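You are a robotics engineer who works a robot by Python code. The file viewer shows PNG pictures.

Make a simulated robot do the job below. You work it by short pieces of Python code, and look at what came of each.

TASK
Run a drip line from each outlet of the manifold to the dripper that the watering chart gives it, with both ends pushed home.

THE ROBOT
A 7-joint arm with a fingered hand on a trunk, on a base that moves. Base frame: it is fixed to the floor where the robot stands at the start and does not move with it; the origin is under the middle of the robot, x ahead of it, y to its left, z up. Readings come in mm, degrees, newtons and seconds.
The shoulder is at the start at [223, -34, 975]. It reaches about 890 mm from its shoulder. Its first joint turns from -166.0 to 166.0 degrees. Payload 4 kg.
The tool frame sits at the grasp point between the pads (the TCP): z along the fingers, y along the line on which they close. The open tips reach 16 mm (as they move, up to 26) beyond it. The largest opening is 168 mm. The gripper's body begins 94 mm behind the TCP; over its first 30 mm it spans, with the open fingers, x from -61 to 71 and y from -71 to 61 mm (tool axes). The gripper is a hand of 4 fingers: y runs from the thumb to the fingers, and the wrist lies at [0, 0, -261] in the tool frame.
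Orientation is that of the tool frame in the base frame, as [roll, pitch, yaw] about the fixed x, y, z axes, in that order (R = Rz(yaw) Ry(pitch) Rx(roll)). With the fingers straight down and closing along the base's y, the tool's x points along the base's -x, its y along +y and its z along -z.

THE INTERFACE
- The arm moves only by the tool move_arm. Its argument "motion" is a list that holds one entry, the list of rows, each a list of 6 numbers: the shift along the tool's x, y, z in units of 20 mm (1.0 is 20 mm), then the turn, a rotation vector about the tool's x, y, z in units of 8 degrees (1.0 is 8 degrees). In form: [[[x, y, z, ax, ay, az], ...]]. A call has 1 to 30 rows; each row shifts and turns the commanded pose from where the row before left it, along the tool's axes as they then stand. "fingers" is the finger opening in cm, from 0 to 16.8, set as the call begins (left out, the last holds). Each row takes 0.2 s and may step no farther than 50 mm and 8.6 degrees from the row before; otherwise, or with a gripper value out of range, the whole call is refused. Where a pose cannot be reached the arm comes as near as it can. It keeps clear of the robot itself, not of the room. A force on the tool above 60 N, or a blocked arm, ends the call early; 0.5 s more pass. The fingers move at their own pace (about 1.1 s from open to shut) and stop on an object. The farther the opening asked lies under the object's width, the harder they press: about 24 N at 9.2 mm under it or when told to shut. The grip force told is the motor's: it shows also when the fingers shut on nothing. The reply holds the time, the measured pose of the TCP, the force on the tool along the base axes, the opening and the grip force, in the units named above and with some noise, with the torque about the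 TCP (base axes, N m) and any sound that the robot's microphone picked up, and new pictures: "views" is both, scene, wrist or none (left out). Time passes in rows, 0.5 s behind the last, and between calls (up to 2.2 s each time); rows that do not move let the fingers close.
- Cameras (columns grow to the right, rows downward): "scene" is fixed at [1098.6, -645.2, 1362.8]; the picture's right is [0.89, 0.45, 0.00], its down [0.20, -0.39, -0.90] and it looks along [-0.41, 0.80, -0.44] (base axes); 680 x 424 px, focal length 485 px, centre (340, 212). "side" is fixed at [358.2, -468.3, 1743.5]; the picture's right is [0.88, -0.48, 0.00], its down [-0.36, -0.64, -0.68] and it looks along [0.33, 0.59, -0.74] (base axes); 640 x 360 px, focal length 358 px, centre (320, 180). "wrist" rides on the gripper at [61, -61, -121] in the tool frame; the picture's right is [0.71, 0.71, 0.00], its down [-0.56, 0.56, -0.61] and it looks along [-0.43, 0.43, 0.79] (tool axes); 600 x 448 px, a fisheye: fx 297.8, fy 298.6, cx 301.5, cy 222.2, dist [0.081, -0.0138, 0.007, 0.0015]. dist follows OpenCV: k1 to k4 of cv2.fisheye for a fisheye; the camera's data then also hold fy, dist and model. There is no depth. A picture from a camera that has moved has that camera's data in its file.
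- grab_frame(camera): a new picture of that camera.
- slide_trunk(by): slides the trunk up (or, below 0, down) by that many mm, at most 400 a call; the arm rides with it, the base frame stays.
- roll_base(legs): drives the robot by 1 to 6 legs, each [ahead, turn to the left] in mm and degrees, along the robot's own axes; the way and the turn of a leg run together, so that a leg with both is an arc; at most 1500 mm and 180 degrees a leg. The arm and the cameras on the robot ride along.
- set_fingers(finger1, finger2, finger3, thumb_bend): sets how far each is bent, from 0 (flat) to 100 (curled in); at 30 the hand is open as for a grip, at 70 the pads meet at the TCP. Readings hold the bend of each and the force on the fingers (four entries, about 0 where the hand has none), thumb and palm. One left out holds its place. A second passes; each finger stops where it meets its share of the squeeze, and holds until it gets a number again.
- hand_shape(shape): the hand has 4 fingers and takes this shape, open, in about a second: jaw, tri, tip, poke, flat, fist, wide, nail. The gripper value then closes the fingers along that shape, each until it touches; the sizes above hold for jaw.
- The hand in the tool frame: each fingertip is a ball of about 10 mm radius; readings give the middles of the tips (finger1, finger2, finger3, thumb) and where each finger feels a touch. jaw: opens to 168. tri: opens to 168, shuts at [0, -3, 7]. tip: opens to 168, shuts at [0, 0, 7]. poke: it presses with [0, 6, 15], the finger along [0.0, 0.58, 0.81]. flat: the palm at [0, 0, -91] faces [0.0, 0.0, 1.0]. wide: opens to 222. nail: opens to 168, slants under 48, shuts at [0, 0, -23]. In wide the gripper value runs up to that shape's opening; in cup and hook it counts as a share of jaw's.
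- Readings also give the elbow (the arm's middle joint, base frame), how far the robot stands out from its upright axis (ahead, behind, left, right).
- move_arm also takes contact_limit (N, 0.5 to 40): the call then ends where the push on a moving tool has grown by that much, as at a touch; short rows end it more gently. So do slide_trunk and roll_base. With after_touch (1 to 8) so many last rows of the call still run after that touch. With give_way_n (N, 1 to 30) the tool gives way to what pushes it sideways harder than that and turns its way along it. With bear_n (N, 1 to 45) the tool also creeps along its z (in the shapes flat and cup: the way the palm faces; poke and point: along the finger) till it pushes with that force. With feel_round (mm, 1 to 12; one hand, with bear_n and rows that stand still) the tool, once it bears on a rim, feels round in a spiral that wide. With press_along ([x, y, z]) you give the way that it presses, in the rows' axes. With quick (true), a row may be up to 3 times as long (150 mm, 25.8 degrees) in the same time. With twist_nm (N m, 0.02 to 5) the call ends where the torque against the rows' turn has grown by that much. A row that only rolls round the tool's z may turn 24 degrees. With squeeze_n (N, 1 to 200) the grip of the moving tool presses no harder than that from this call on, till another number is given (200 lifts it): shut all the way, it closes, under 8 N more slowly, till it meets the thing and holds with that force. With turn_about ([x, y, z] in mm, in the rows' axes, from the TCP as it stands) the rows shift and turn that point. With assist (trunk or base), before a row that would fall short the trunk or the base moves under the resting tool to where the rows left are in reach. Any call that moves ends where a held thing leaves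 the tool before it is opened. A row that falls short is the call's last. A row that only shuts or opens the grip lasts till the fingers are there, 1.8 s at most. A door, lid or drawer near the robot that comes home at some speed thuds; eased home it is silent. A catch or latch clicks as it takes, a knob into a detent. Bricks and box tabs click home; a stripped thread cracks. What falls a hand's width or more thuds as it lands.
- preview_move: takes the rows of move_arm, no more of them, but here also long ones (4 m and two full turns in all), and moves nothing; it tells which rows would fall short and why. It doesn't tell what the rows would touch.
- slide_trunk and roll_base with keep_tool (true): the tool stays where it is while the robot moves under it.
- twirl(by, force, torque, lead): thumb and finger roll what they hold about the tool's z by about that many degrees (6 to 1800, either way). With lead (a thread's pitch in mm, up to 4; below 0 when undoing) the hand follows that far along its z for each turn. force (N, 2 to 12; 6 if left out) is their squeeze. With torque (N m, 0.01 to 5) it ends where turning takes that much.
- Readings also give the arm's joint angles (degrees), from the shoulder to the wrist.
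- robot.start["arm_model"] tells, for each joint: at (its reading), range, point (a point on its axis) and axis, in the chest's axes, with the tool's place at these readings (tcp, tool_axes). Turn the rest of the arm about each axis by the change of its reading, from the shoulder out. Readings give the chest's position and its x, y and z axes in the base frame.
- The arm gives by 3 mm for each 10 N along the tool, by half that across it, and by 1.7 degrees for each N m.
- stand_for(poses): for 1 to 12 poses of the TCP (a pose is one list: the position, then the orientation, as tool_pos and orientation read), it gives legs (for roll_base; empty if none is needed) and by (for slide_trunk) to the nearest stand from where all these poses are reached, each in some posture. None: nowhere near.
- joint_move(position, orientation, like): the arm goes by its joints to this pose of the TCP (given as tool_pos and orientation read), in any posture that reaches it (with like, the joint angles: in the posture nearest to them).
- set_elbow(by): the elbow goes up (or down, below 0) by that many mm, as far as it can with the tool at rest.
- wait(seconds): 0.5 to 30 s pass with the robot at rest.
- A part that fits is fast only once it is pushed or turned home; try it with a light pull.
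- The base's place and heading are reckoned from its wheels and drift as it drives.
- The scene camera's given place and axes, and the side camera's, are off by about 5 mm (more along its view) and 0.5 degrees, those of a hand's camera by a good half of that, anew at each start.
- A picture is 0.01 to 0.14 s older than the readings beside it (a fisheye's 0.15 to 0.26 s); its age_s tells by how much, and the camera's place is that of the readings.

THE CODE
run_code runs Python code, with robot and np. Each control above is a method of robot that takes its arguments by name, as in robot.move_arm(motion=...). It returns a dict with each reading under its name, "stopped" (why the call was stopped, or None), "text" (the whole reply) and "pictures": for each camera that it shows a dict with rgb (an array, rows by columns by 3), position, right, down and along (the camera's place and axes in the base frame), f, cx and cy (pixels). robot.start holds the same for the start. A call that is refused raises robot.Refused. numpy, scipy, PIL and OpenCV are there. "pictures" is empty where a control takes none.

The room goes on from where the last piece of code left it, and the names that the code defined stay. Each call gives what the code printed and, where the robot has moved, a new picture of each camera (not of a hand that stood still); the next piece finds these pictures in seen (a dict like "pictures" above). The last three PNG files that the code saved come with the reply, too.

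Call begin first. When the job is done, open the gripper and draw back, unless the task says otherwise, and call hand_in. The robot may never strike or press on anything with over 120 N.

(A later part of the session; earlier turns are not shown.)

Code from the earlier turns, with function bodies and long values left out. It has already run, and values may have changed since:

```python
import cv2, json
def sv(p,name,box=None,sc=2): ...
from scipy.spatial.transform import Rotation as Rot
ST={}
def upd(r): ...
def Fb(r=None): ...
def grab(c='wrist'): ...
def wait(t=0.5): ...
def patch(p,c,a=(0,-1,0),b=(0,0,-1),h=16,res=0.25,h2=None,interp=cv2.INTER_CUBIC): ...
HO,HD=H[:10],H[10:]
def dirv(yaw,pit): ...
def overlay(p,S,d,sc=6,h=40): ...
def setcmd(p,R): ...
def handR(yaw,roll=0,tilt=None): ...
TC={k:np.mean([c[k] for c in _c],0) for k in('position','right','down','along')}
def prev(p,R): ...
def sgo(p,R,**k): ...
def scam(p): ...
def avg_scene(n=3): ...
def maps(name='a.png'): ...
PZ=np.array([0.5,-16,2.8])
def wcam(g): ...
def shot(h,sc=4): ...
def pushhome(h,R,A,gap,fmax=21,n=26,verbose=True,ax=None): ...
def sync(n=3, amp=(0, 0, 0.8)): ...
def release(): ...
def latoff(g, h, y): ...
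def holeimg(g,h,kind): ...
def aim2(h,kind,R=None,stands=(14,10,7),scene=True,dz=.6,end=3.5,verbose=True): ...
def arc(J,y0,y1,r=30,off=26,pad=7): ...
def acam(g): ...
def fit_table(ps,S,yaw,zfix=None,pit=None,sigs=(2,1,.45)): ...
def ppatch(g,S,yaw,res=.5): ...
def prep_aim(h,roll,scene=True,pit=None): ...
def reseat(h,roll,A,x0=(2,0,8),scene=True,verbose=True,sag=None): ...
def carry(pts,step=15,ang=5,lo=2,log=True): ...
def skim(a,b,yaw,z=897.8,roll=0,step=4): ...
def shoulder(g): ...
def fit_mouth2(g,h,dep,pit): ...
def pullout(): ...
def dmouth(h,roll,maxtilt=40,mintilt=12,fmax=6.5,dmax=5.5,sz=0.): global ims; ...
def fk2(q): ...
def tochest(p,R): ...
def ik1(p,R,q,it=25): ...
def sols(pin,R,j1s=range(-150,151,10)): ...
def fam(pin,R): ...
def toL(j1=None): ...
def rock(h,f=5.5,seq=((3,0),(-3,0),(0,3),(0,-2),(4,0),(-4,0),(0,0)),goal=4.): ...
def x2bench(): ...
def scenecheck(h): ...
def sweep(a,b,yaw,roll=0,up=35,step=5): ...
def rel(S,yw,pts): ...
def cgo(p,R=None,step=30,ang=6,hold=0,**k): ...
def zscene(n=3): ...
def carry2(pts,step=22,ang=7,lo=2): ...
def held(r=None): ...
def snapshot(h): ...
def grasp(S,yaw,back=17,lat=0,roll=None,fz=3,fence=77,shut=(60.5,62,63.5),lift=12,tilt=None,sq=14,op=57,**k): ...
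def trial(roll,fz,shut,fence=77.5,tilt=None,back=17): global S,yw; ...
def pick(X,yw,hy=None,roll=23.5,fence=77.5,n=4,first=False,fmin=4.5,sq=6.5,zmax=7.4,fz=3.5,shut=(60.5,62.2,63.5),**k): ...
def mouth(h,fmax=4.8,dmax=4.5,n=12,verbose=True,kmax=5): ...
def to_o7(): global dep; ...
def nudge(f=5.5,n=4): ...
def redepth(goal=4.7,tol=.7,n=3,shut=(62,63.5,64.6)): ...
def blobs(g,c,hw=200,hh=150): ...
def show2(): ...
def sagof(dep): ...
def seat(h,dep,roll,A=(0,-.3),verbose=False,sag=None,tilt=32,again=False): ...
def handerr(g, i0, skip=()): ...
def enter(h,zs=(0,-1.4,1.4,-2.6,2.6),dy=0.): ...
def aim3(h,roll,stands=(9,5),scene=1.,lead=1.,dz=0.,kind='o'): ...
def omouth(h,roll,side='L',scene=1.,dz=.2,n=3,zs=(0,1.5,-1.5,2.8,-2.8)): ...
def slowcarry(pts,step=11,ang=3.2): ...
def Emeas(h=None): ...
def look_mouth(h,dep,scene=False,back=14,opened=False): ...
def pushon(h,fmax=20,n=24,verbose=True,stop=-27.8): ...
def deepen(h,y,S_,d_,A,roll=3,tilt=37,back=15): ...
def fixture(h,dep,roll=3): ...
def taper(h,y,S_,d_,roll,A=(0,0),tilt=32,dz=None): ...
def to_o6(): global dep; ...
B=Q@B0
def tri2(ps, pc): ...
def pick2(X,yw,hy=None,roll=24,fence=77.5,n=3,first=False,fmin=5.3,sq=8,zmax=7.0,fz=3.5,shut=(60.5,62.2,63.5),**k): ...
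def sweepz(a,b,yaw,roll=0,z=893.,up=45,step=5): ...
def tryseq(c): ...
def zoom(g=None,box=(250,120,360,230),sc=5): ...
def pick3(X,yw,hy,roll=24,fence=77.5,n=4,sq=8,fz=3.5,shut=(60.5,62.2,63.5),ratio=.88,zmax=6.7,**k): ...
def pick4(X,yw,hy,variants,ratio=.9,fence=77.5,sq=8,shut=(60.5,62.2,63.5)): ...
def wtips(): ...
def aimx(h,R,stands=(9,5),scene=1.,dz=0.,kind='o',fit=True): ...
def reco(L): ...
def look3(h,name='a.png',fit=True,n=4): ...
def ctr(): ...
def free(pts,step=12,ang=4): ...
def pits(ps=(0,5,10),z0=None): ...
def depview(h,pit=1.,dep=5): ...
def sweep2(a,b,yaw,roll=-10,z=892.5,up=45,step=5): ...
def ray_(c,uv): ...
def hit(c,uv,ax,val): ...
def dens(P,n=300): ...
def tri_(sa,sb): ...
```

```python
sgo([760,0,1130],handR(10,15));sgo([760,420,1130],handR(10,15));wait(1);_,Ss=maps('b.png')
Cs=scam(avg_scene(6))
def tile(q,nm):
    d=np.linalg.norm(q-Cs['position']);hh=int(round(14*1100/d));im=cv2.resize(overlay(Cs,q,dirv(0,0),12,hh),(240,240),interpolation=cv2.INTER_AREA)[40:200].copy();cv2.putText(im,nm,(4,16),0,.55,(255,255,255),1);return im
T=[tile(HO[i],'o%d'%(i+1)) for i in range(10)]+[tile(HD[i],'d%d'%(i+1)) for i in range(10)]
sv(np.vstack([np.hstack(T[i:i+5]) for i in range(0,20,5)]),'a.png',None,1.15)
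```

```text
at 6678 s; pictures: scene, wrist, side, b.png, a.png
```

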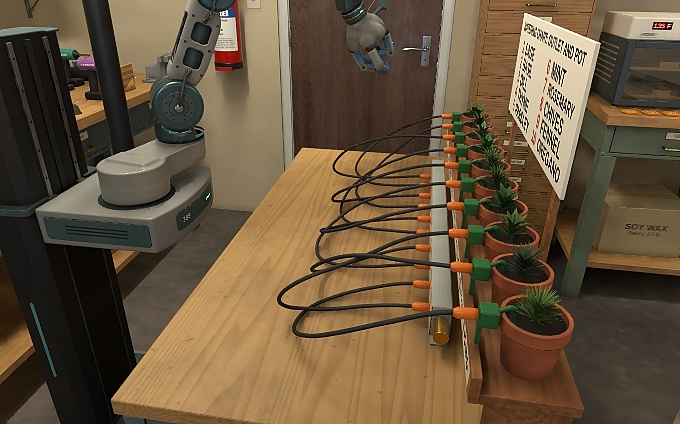

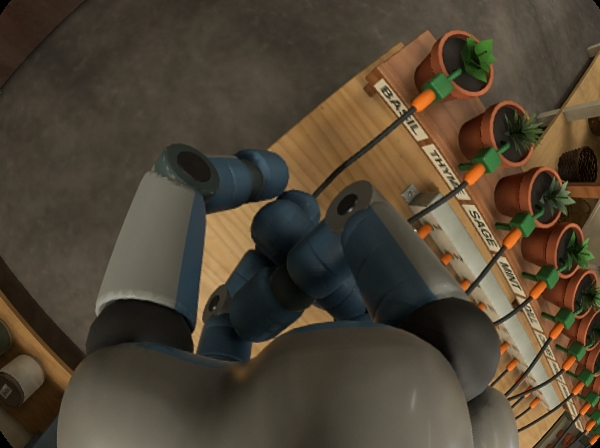

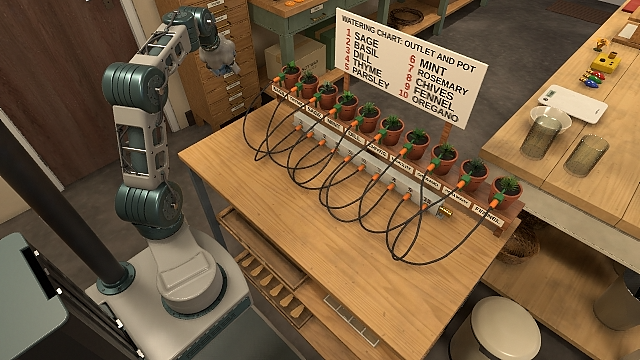

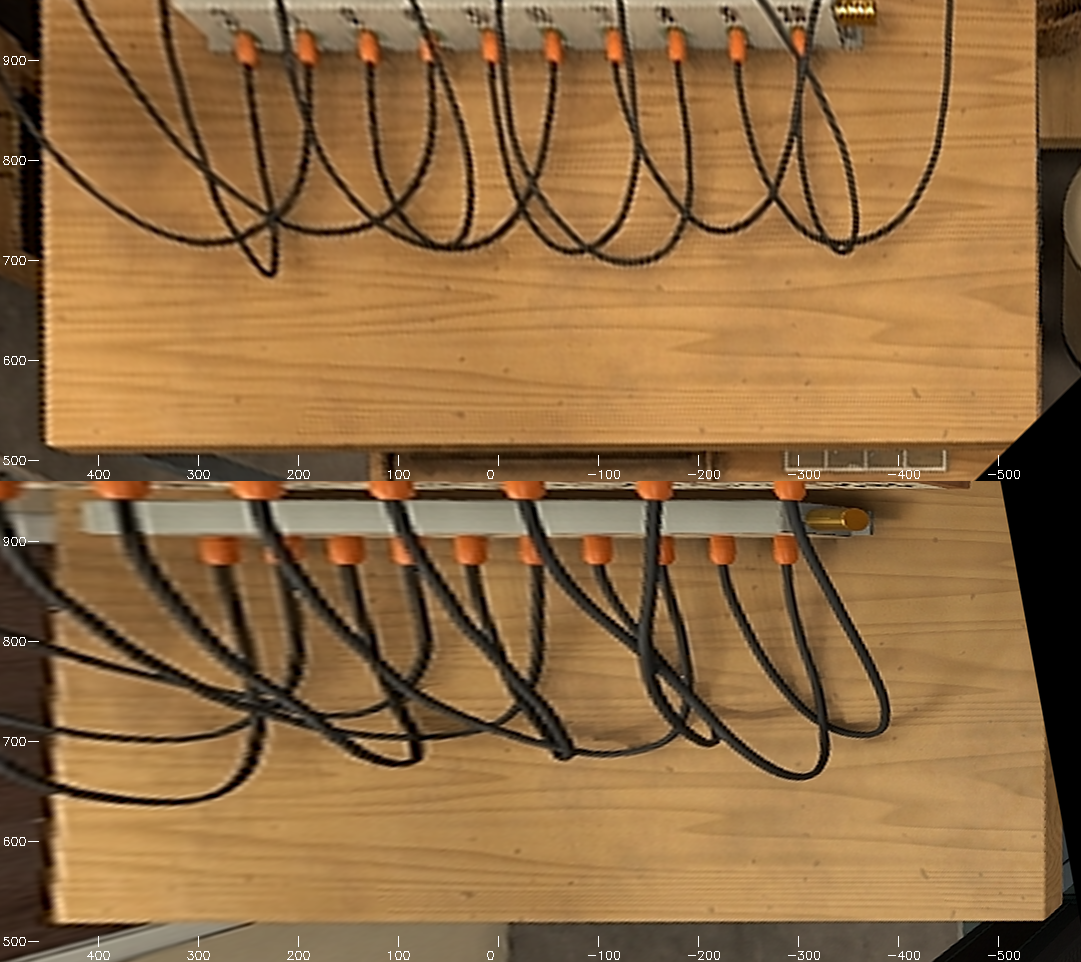

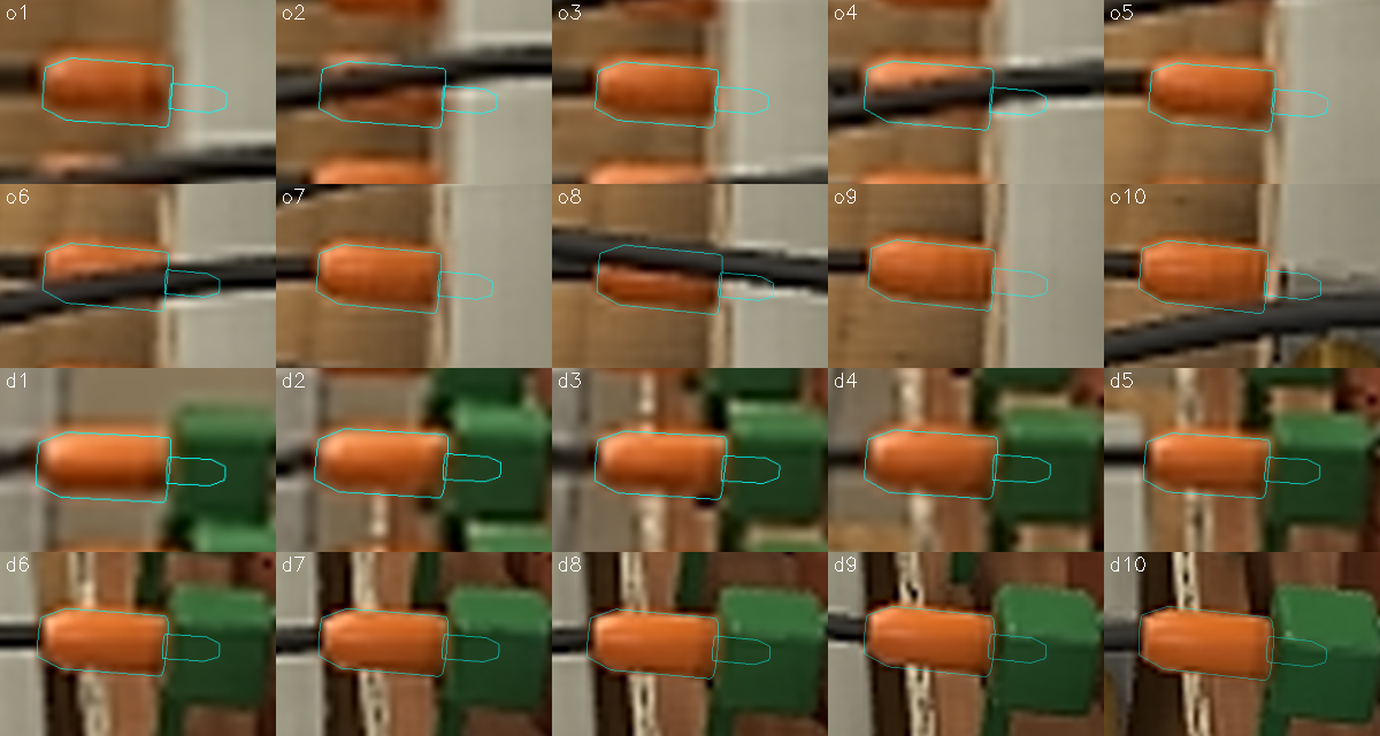

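```python
def camgo(cu,cv_,z=1072,tilt=20,roll=10):
    R=handR(0,roll,tilt);o=R@TC['position'];p=np.array([cu-o[0],cv_-o[1],z]);sgo(p+R@PZ,R);wait(.6);return grab()
def edge(g,q,nm,hw=26,res=.22):
    im=patch(wcam(g),q+[-10,0,0],a=(0,-1,0),b=(-1,0,0),h=hw,h2=hw,res=res).copy();im=np.clip((im/255.)**.75*255,0,255).astype(np.uint8);cv2.putText(im,nm,(4,18),0,.6,(255,255,255),2);return im
TD=[];sgo([860,380,1110],handR(0,10,20))
for j in range(10):
    g=camgo(944,HD[j][1]+5);TD.append(edge(g,HD[j],'d%d'%(j+1)))
    if np.linalg.norm(Fb())>3: print('force',j,Fb());break
sv(np.vstack([np.hstack(TD[:5]),np.hstack(TD[5:])]),'a.png',None,1.15)
```

```text
off [-8.8 -0.7  3.6  0.3  0.1 -0. ] [-40.1, 7.5, 54.2, 22.0, 18.9, 81.2, 106.3]
off [-5.   0.5  3.8  0.4  0.1  0.1] [-51.0, 27.9, 61.9, 4.9, 52.1, 91.2, 64.0]
off [-4.8 -0.9  1.7  0.3 -0.   0. ] [-51.7, 38.8, 62.0, 4.0, 66.3, 95.2, 40.4]
Traceback (most recent call last):
  File "code476", line 7, in <module>
    g=camgo(944,HD[j][1]+5);TD.append(edge(g,HD[j],'d%d'%(j+1)))
  File "code476", line 2, in camgo
    R=handR(0,roll,tilt);o=R@TC['position'];p=np.array([cu-o[0],cv_-o[1],z]);sgo(p+R@PZ,R);wait(.6);return grab()
                                                                             ~~~^^^^^^^^^^
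  File "code43", line 8, in sgo
    if not t.startswith('every row'): raise Exception('reach: '+t)
                                      ^^^^^^^^^^^^^^^^^^^^^^^^^^^^
Exception: reach: would fall short: row 2 (row 2: joint 4 at its end (1 is at the shoulder); short by 11.0 mm and 0.0 degrees; no clear posture reaches the last pose from here; it does with the base 100.0 mm ahead and 0.0 to the left; it does with the tool turned by [4.0, -14.0, -3.0] degrees about the base axes; with assist the robot looks for a place from which the rows are in reach)
at 6692 s; pictures: scene, wrist, side
```

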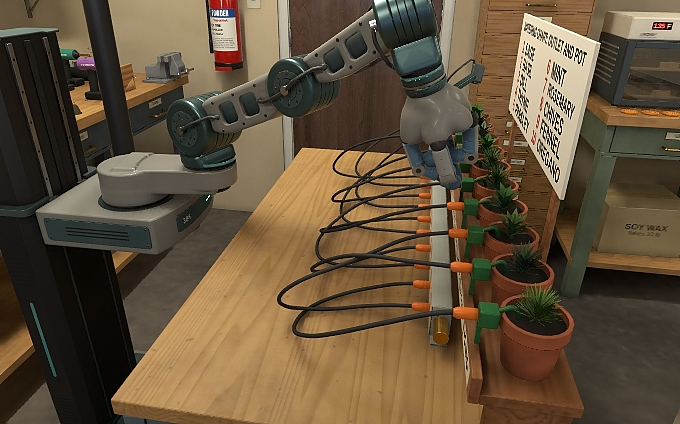

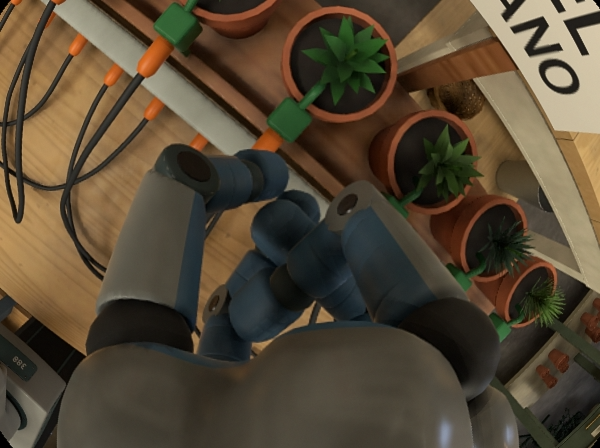

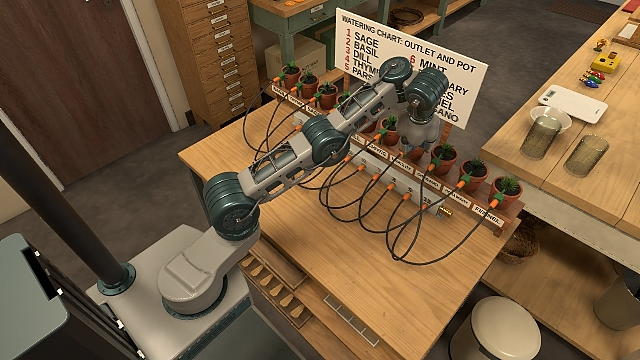

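```python
sv(np.vstack([np.hstack(TD[:4]),np.hstack(TD[4:]+[TD[0]*0])]),'a.png',None,1.3)
setcmd(ST['p'],ST['R'])
sgo([800,-200,1110],handR(0,10,25));sgo([720,-300,1110],handR(-15,10,30));print(ST['r']['joint angles'],ST['r']['chest position'],Fb())
for j in (7,8,9):
    R=handR(0,10,26);o=R@TC['position'];print(prev(np.array([942-o[0],HD[j][1]+5-o[1],1072])+R@PZ,R)[:80])
```

```text
off [-4.1  2.   1.2 -0.1  0.6 -0. ] [-45.9, 100.7, 53.0, 15.4, 83.8, 115.1, -25.0]
[-45.9, 100.7, 53.0, 15.4, 83.8, 115.1, -25.0] [220.8, 10.8, 1091.0] [-0.3 -0.6 -0.5]
would fall short: row 4 (row 4: joint 4 at its end (1 is at the shoulder); short
would fall short: row 4, 5 (row 4: joint 4 at its end (1 is at the shoulder); sh
would fall short: row 4, 5 (row 4: joint 4 at its end (1 is at the shoulder); sh
at 6695 s; pictures: scene, wrist, side, a.png
```

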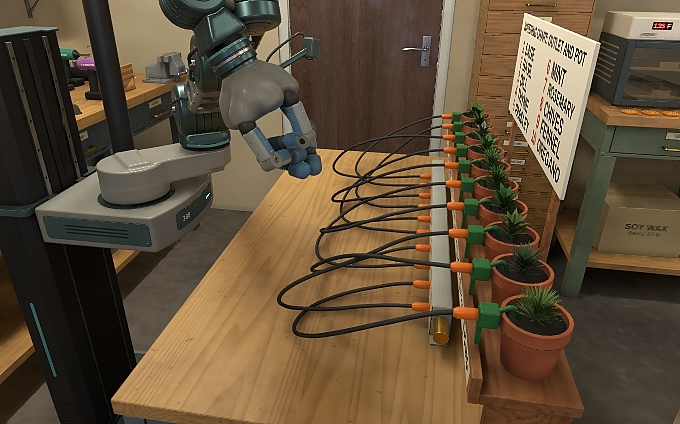

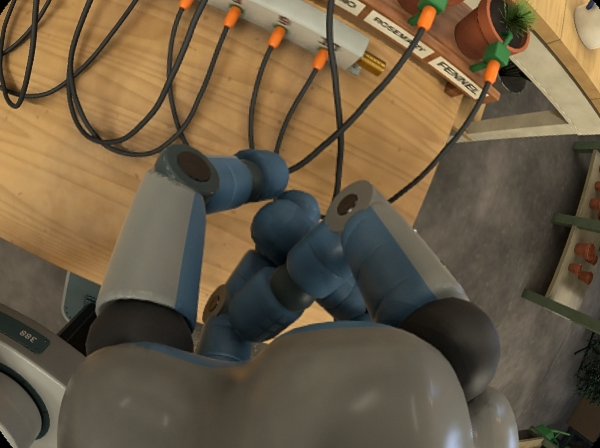

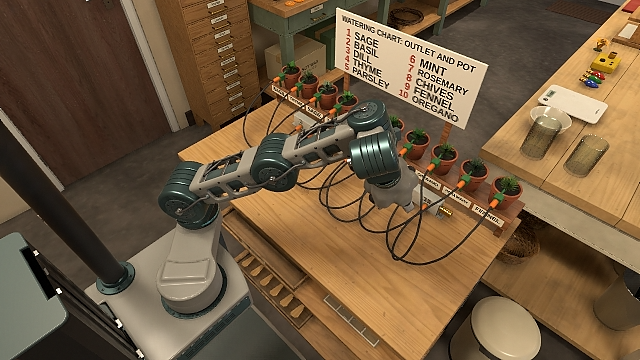

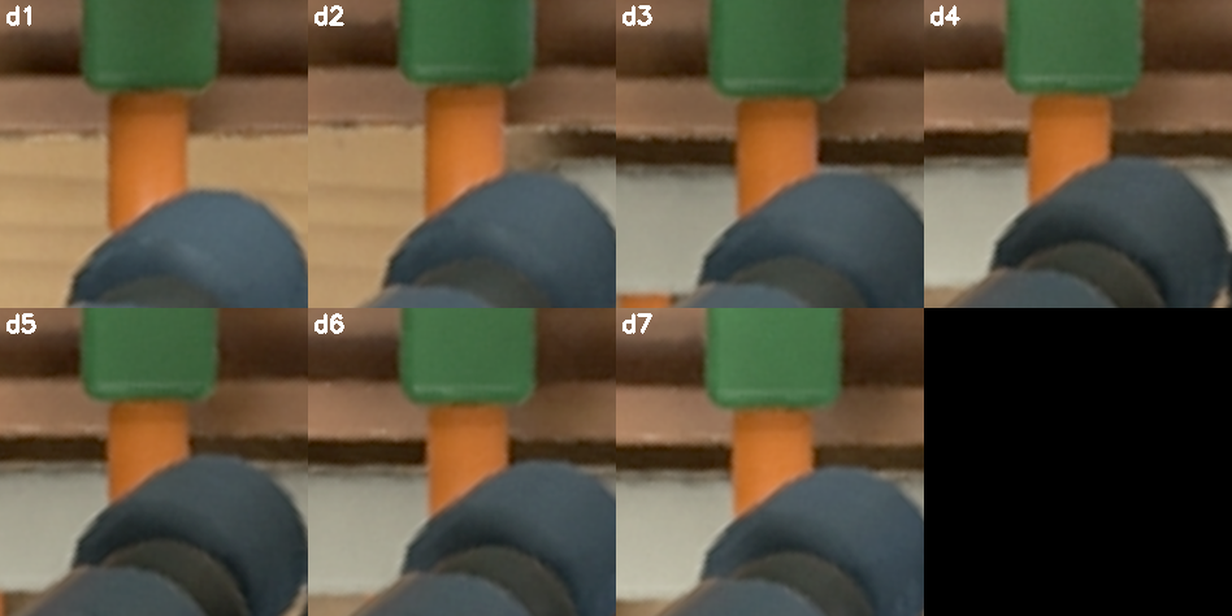

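```python
sgo([740,-100,1130],handR(0,12,30));sgo([740,100,1130],handR(10,15));print(ST['r']['joint angles'])
sgo([830,230,1110],handR(0,10,25));TO=[];GO=[]
for i in range(10):
    try: g=camgo(899,HO[i][1]-22,z=1068,tilt=26,roll=10)
    except Exception as e: print(i,str(e)[:80]);break
    GO.append(g);TO.append(edge(g,HO[i],'o%d'%(i+1)))
    if np.linalg.norm(Fb())>3: print('force',i,Fb());break
print(len(TO),ST['r']['joint angles']);T_=TO+[TO[0]*0]*(10-len(TO))
sv(np.vstack([np.hstack(T_[:5]),np.hstack(T_[5:])]),'a.png',None,1.15)
```

```text
Traceback (most recent call last):
  File "code478", line 1, in <module>
    sgo([740,-100,1130],handR(0,12,30));sgo([740,100,1130],handR(10,15));print(ST['r']['joint angles'])
    ~~~^^^^^^^^^^^^^^^^^^^^^^^^^^^^^^^^
  File "code43", line 8, in sgo
    if not t.startswith('every row'): raise Exception('reach: '+t)
                                      ^^^^^^^^^^^^^^^^^^^^^^^^^^^^
Exception: reach: would fall short: row 1 (row 1: joint 5, 6 at its end (1 is at the shoulder); short by 49.0 mm and 4.0 degrees; another posture of the arm reaches the last pose; with assist the robot looks for a place from which the rows are in reach)
at 6695 s; pictures: scene, wrist, side
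```

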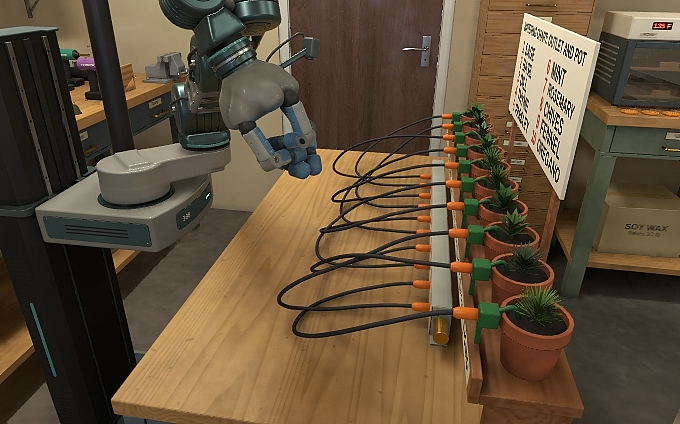

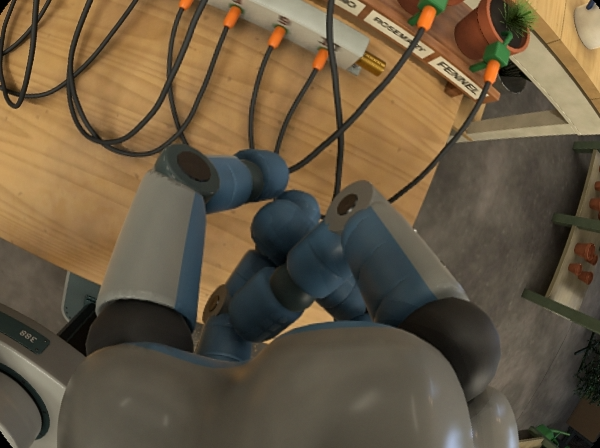

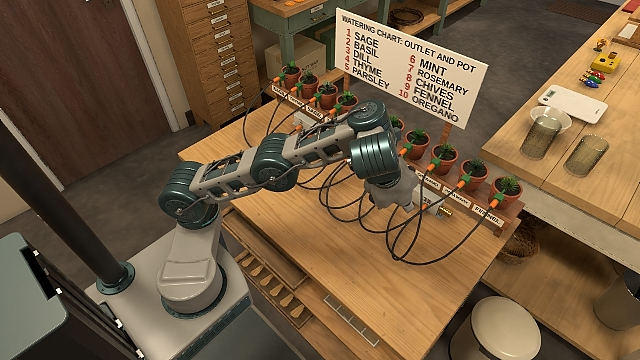

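```python
print(ST['r']['elbow'],ST['r']['trunk travel left (down, up)'])
for p_,y_,r_,t_ in [([720,-300,1170],-15,10,30),([720,-300,1170],-15,10,10),([720,-300,1170],-40,10,30),([720,-300,1170],-40,20,15),([700,-300,1200],-30,25,15),([760,-250,1180],-10,15,15),([780,-200,1180],0,15,15),([800,-200,1110],0,10,25)]:
    print(p_,y_,r_,t_,prev(np.array(p_,float),handR(y_,r_,t_))[:130])
```

```text
[535.6, 40.0, 1222.6] [-574.0, 16.0]
[720, -300, 1170] -15 10 30 would fall short: row 1 (row 1: joint 5, 6 at its end (1 is at the shoulder); short by 60.0 mm and 1.0 degrees; another posture of
[720, -300, 1170] -15 10 10 every row is in reach
[720, -300, 1170] -40 10 30 every row is in reach
[720, -300, 1170] -40 20 15 every row is in reach
[700, -300, 1200] -30 25 15 would fall short: row 1 (row 1: joint 5, 6 at its end (1 is at the shoulder); short by 29.0 mm and 8.0 degrees; another posture of
[760, -250, 1180] -10 15 15 every row is in reach
[780, -200, 1180] 0 15 15 every row is in reach
[800, -200, 1110] 0 10 25 every row is in reach
at 6695 s; pictures: scene, wrist, side
```

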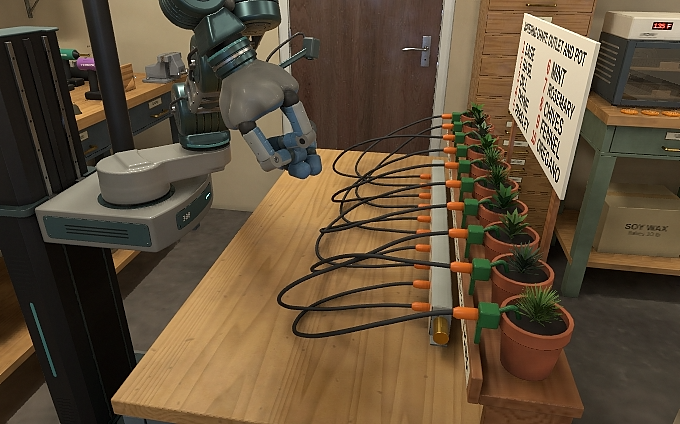

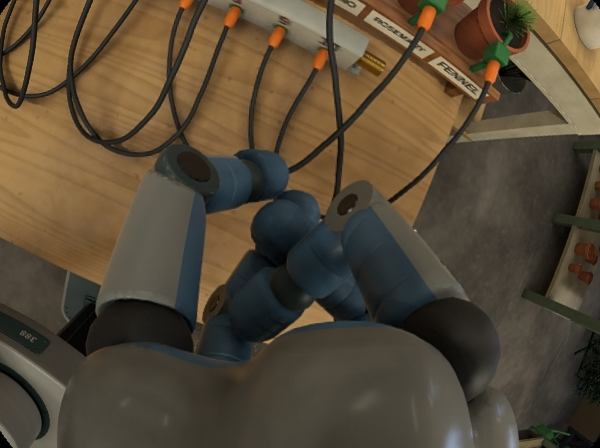

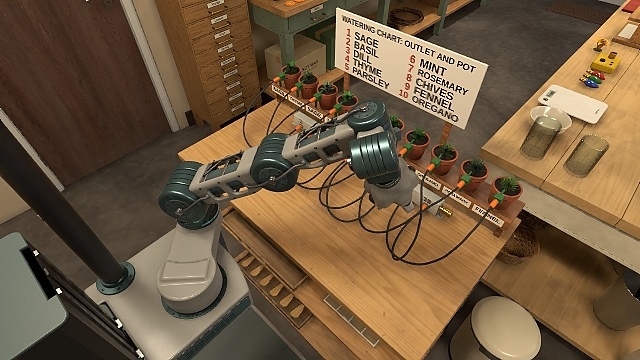

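```python
sgo([720,-300,1170],handR(-40,10,22));print(ST['r']['joint angles'],ST['r']['elbow'])
r=upd(robot.set_elbow(by=150));print(r['stopped'],r['joint angles'],r['elbow'],ST['p']);setcmd(ST['p'],ST['R'])
for p_,y_,r_,t_ in [([700,-100,1160],-20,12,25),([740,100,1130],10,15,30)]: print(prev(np.array(p_,float),handR(y_,r_,t_))[:130])
```

```text
[-41.2, 90.4, 39.6, 24.9, 70.9, 103.4, 16.0] [528.2, 68.1, 1271.5]
None [-35.8, 84.4, 36.9, 30.3, 83.0, 102.5, 4.1] [534.6, 66.3, 1287.5] [ 709.  -312.6 1168. ]
every row is in reach
every row is in reach
at 6698 s; pictures: scene, wrist, side
```

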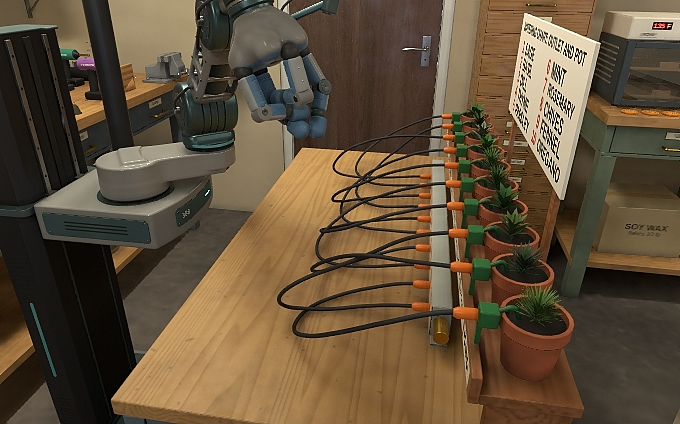

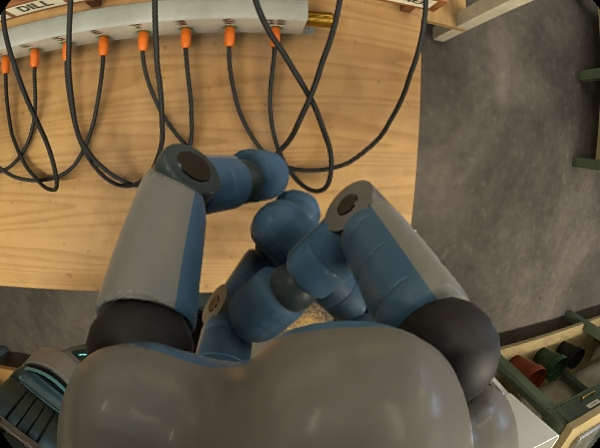

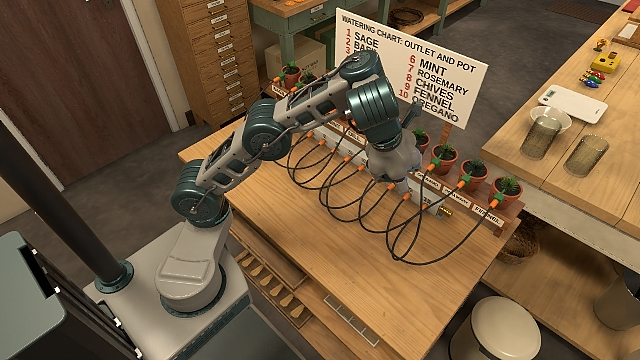

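```python
sgo([700,-100,1160],handR(-20,12,25));sgo([740,100,1130],handR(5,15));print(ST['r']['joint angles'])
sgo([830,200,1110],handR(0,10,26));TO=[];GO=[]
for i in range(10):
    try: g=camgo(899,HO[i][1]-22,z=1068,tilt=26,roll=10)
    except Exception as e: print(i,str(e)[:80]);break
    GO.append(g);TO.append(edge(g,HO[i],'o%d'%(i+1)))
    if np.linalg.norm(Fb())>3 or ST['r']['joint angles'][3]<22: print('halt',i,Fb());break
print(len(TO),ST['r']['joint angles']);T_=TO+[TO[0]*0]*(10-len(TO))
sv(np.vstack([np.hstack(T_[:5]),np.hstack(T_[5:])]),'a.png',None,1.15)
```

```text
[-112.5, 114.8, 57.7, 1.3, 83.0, 106.1, 8.7]
0 reach: would fall short: row 2 (row 2: joint 4, 5 at its end (1 is at the should
0 [-85.0, 72.2, 57.9, 4.2, 78.2, 93.0, 28.6]
Traceback (most recent call last):
  File "code481", line 8, in <module>
    print(len(TO),ST['r']['joint angles']);T_=TO+[TO[0]*0]*(10-len(TO))
                                                  ~~^^^
IndexError: list index out of range
at 6703 s; pictures: scene, wrist, side
```

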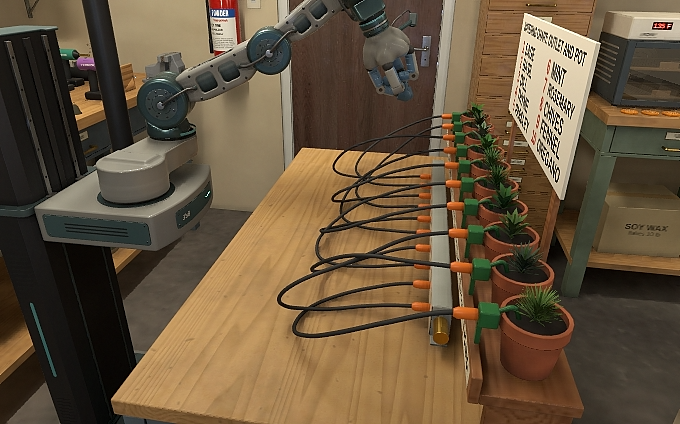

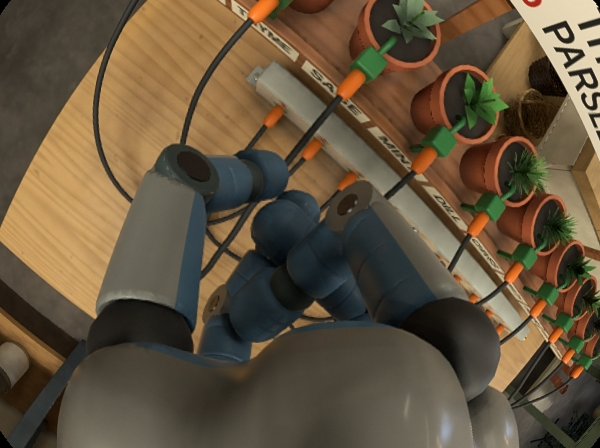

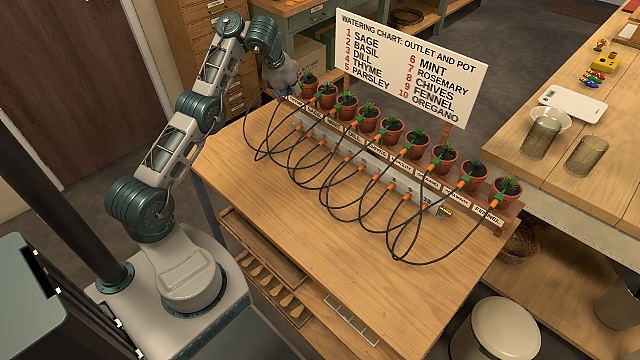

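```python
for p_,y_,r_,t_ in [([700,260,1200],0,15,15),([740,260,1190],0,15,15),([760,300,1180],0,15,15)]:
    t=prev(np.array(p_,float),handR(y_,r_,t_));print(p_,t[:100])
    if t.startswith('every row'): sgo(p_,handR(y_,r_,t_));break
print(ST['r']['joint angles'],ST['p'])
R=handR(10,15,25);pt=np.array([700,340,1190.])
a,b=fam(pt+R@PZ,R);print(a,b)
```

```text
[700, 260, 1200] every row is in reach
[-87.0, 66.8, 24.5, 41.5, 62.2, 99.1, 52.9] [ 699.3  243.5 1199.5]
(np.float64(47.823461475845306), array([-30. , -25.5,  -3.9,  87.5,  21.9,  67.2, 117.4])) (np.float64(47.66566854581579), array([-50. ,  10.9,  -5.8,  89.6,   1.3,  67.3, 122.1]))
at 6705 s; pictures: scene, wrist, side
```

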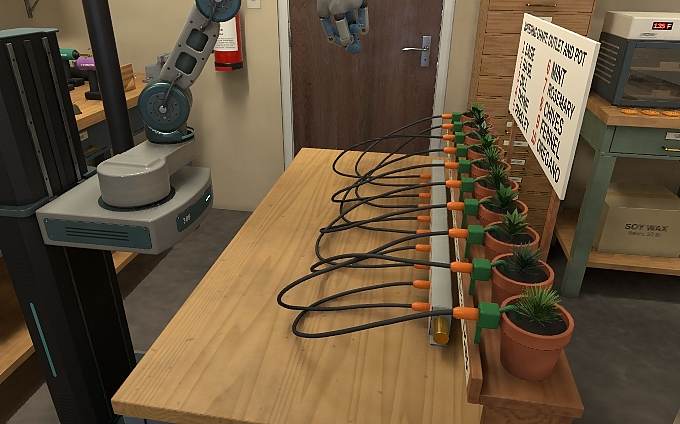

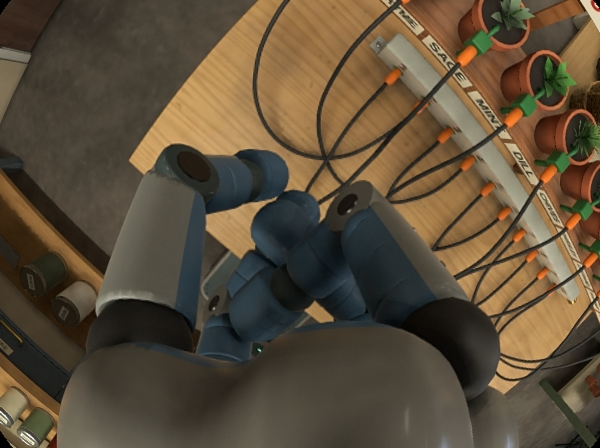

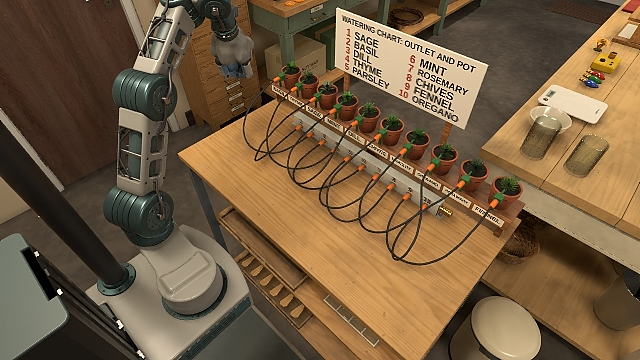

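```python
r=upd(robot.joint_move(position=list(B.T@pt),orientation=list(Rot.from_matrix(B.T@R).as_euler('xyz',degrees=True)),like=[-60,25,0,89,1,65,122]));setcmd(ST['p'],ST['R']);print(r['stopped'],r['joint angles'],ST['p'])
sgo([780,220,1130],handR(0,10,28));TO=[];GO=[]
for i in range(10):
    try: g=camgo(897,HO[i][1]-22,z=1066,tilt=28,roll=10)
    except Exception as e: print(i,str(e)[:80]);break
    GO.append(g);TO.append(edge(g,HO[i],'o%d'%(i+1)));print(i+1,ST['r']['joint angles'][3],end='; ')
    if np.linalg.norm(Fb())>3 or ST['r']['joint angles'][3]<30: print('halt',i,Fb());break
if TO:
    T_=TO+[TO[0]*0]*(10-len(TO));sv(np.vstack([np.hstack(T_[:5]),np.hstack(T_[5:])]),'a.png',None,1.15)
```

```text
None [-56.7, 22.8, -4.6, 88.0, -4.8, 67.7, 123.5] [ 699.7  339.9 1190.4]
1 91.8; 2 96.6; 3 98.7; 4 99.0; 5 97.7; 6 94.4; 7 88.6; 8 79.8; 9 68.8; 10 50.9;
at 6724 s; pictures: scene, wrist, side, a.png
```

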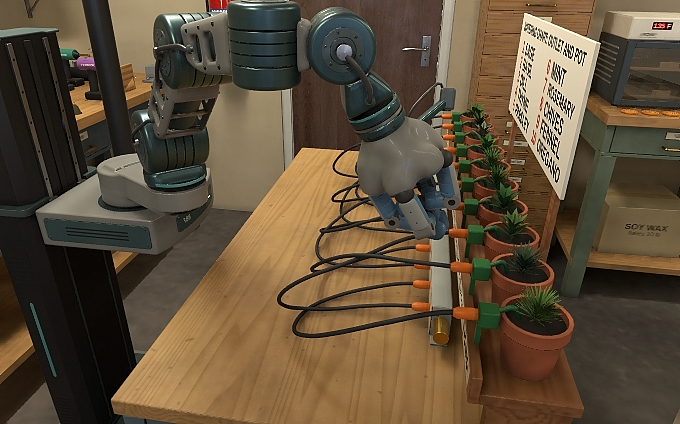

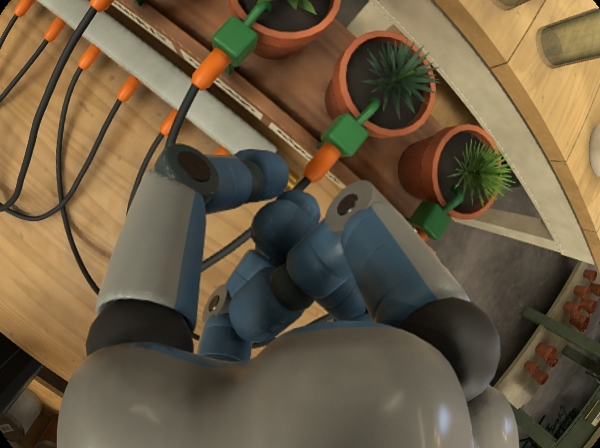

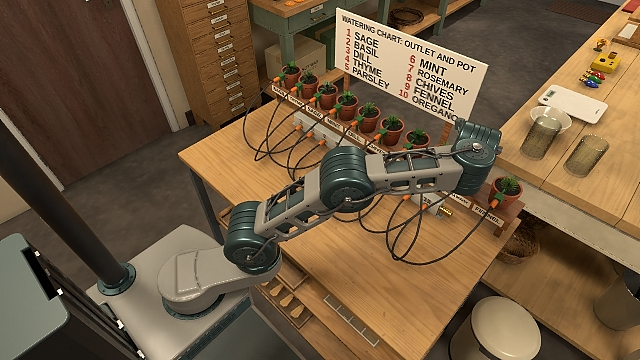

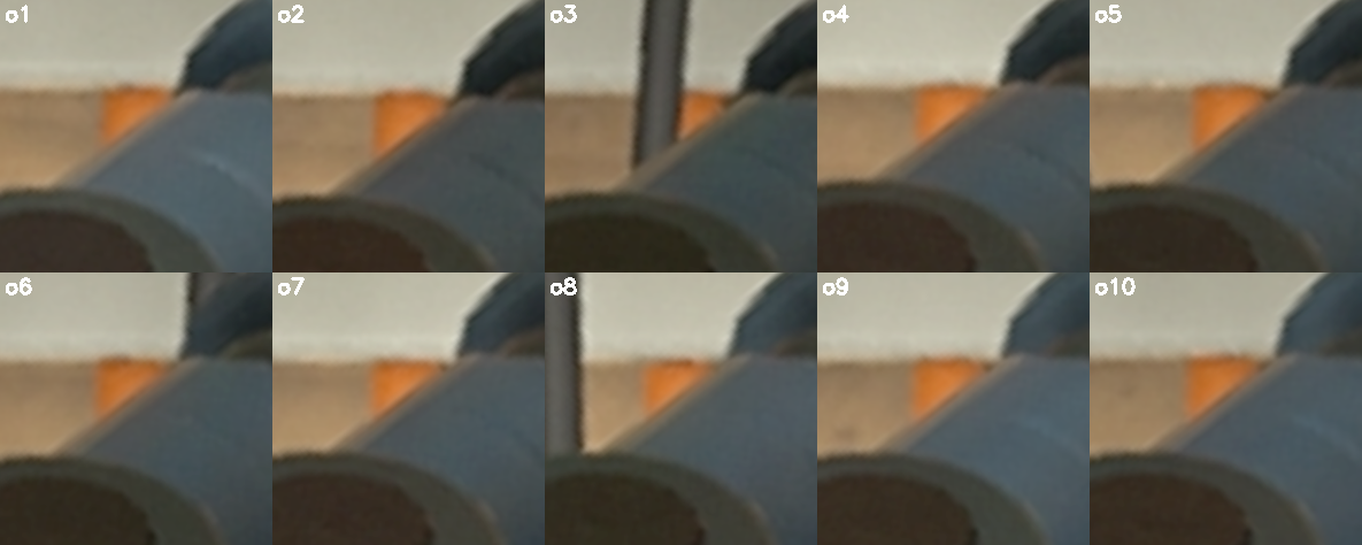

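```python
T_=[edge(GO[min(i+1,9)],HO[i],'o%d'%(i+1)) for i in range(9)]+[edge(GO[9],HD[8],'d9')]
sv(np.vstack([np.hstack(T_[:5]),np.hstack(T_[5:])]),'a.png',None,1.1)
sgo([800,-300,1120],handR(0,10,28));sgo([740,-50,1140],handR(0,12,28));sgo([720,200,1160],handR(5,14,26));sgo([680,360,1220],handR(10,15,20))
r=upd(robot.hand_shape(shape='jaw'));r=upd(robot.move_arm(motion=[[[0.]*6]*3],fingers=16.8));print(r['gripper_width'],r['stopped'],r['joint angles'],ST['p'],Fb())
wait(2)
S2=[grab('side') for i in range(4)];im=np.mean([q['rgb'] for q in S2],0).astype(np.uint8);sv(im,'b.png',(230,0,540,280),4.2)
Cs=scam(avg_scene(6));T=[tile(HO[i],'o%d'%(i+1)) for i in range(10)]+[tile(HD[i],'d%d'%(i+1)) for i in range(10)]
sv(np.vstack([np.hstack(T[i:i+5]) for i in range(0,20,5)]),'c.png',None,1.1)
```

```text
off [-3.2 -0.3  4.   0.3  0.1  0.1] [-44.0, 41.0, -19.8, 108.0, -29.6, 62.2, 122.0]
168.0 None [-47.4, 14.4, -0.7, 75.2, -29.8, 79.7, 147.0] [ 680.2  343.  1220.6] [-0.1 -0.1 -0. ]
at 6736 s; pictures: scene, wrist, side, a.png, b.png, c.png
```

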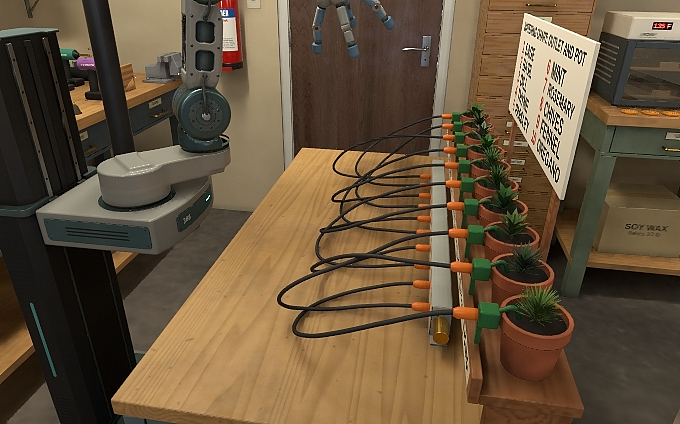

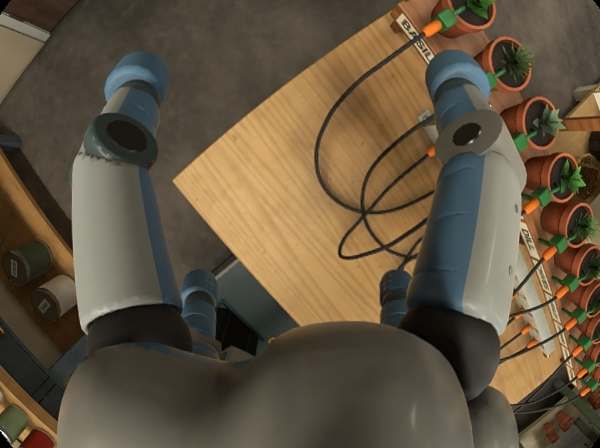

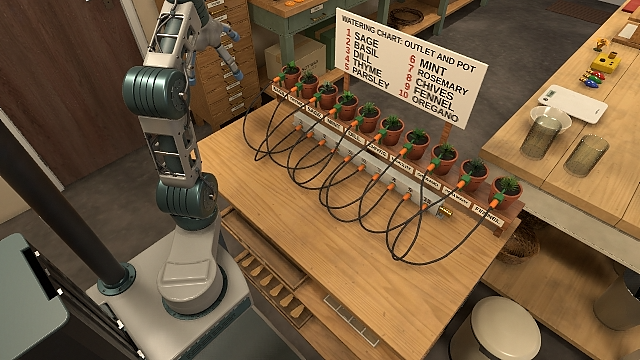

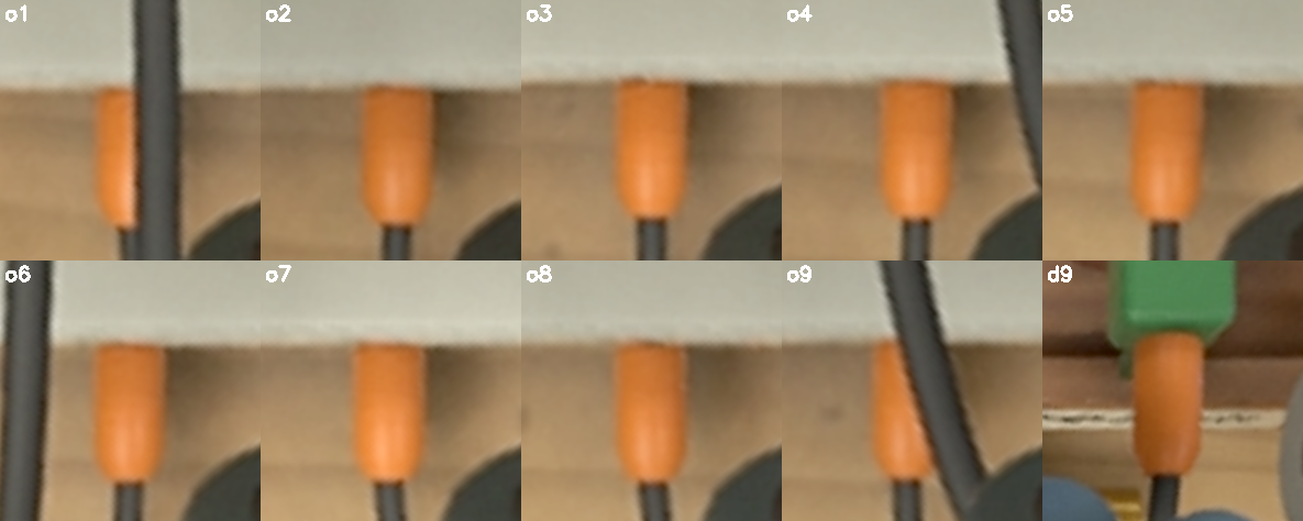

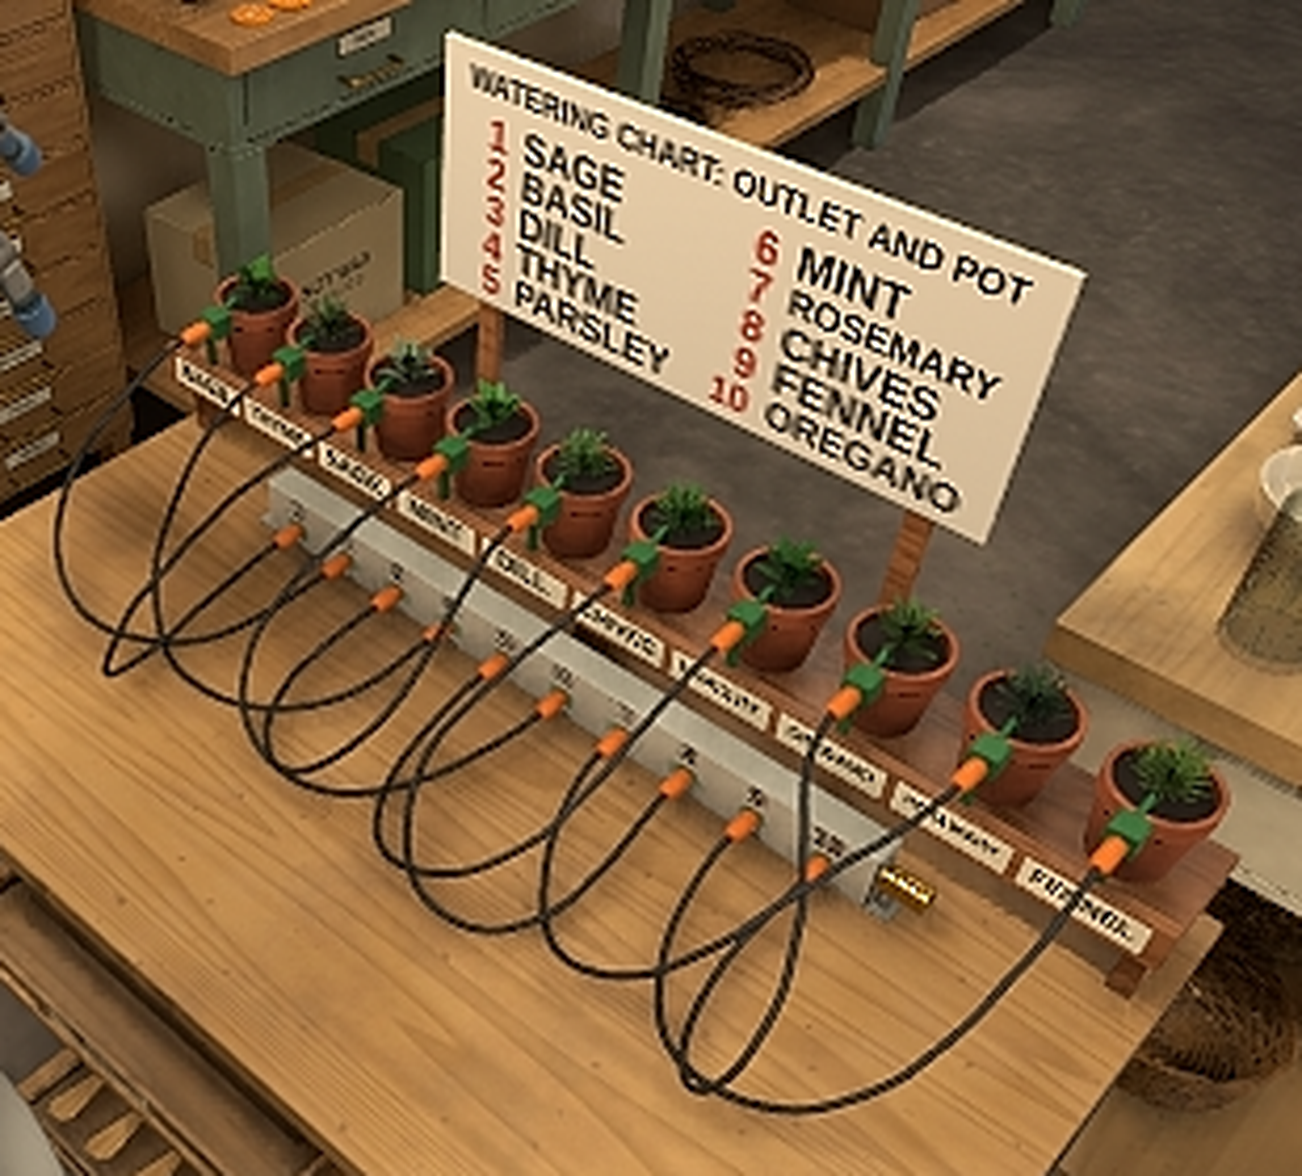

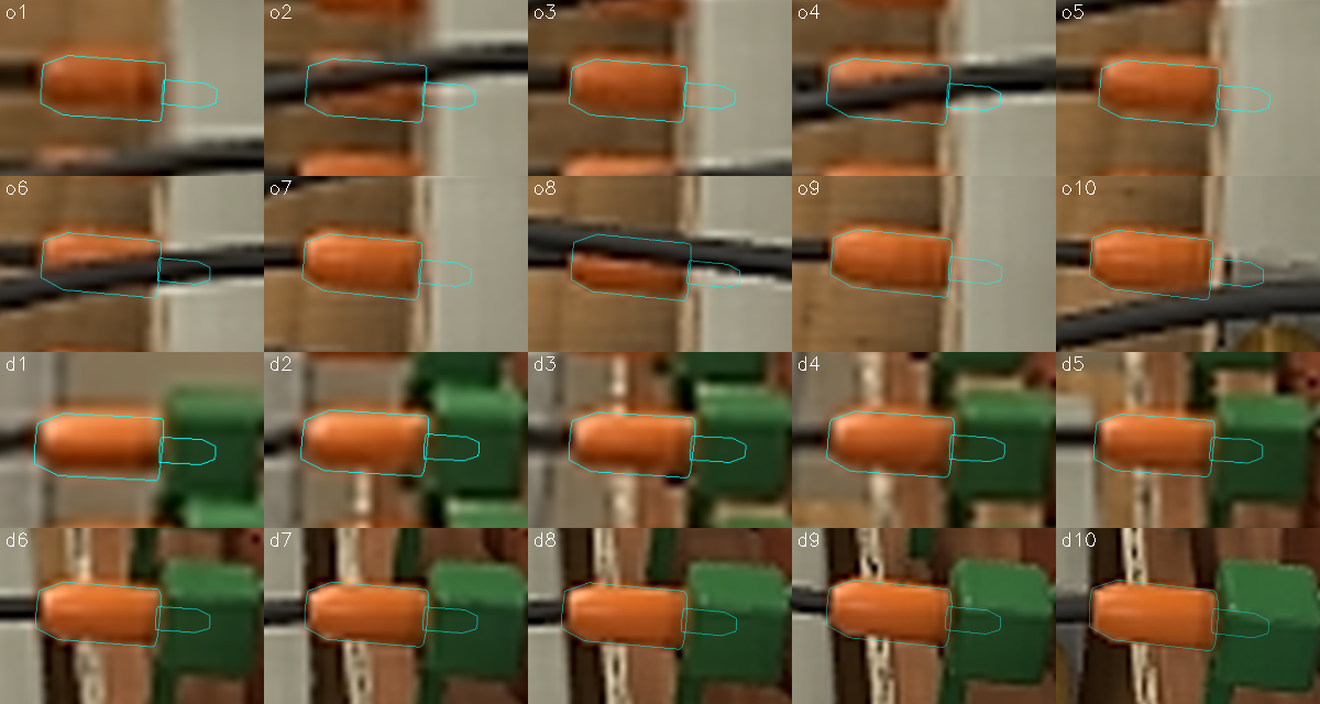

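Request:
hand_in()

```text
Handed in.
```

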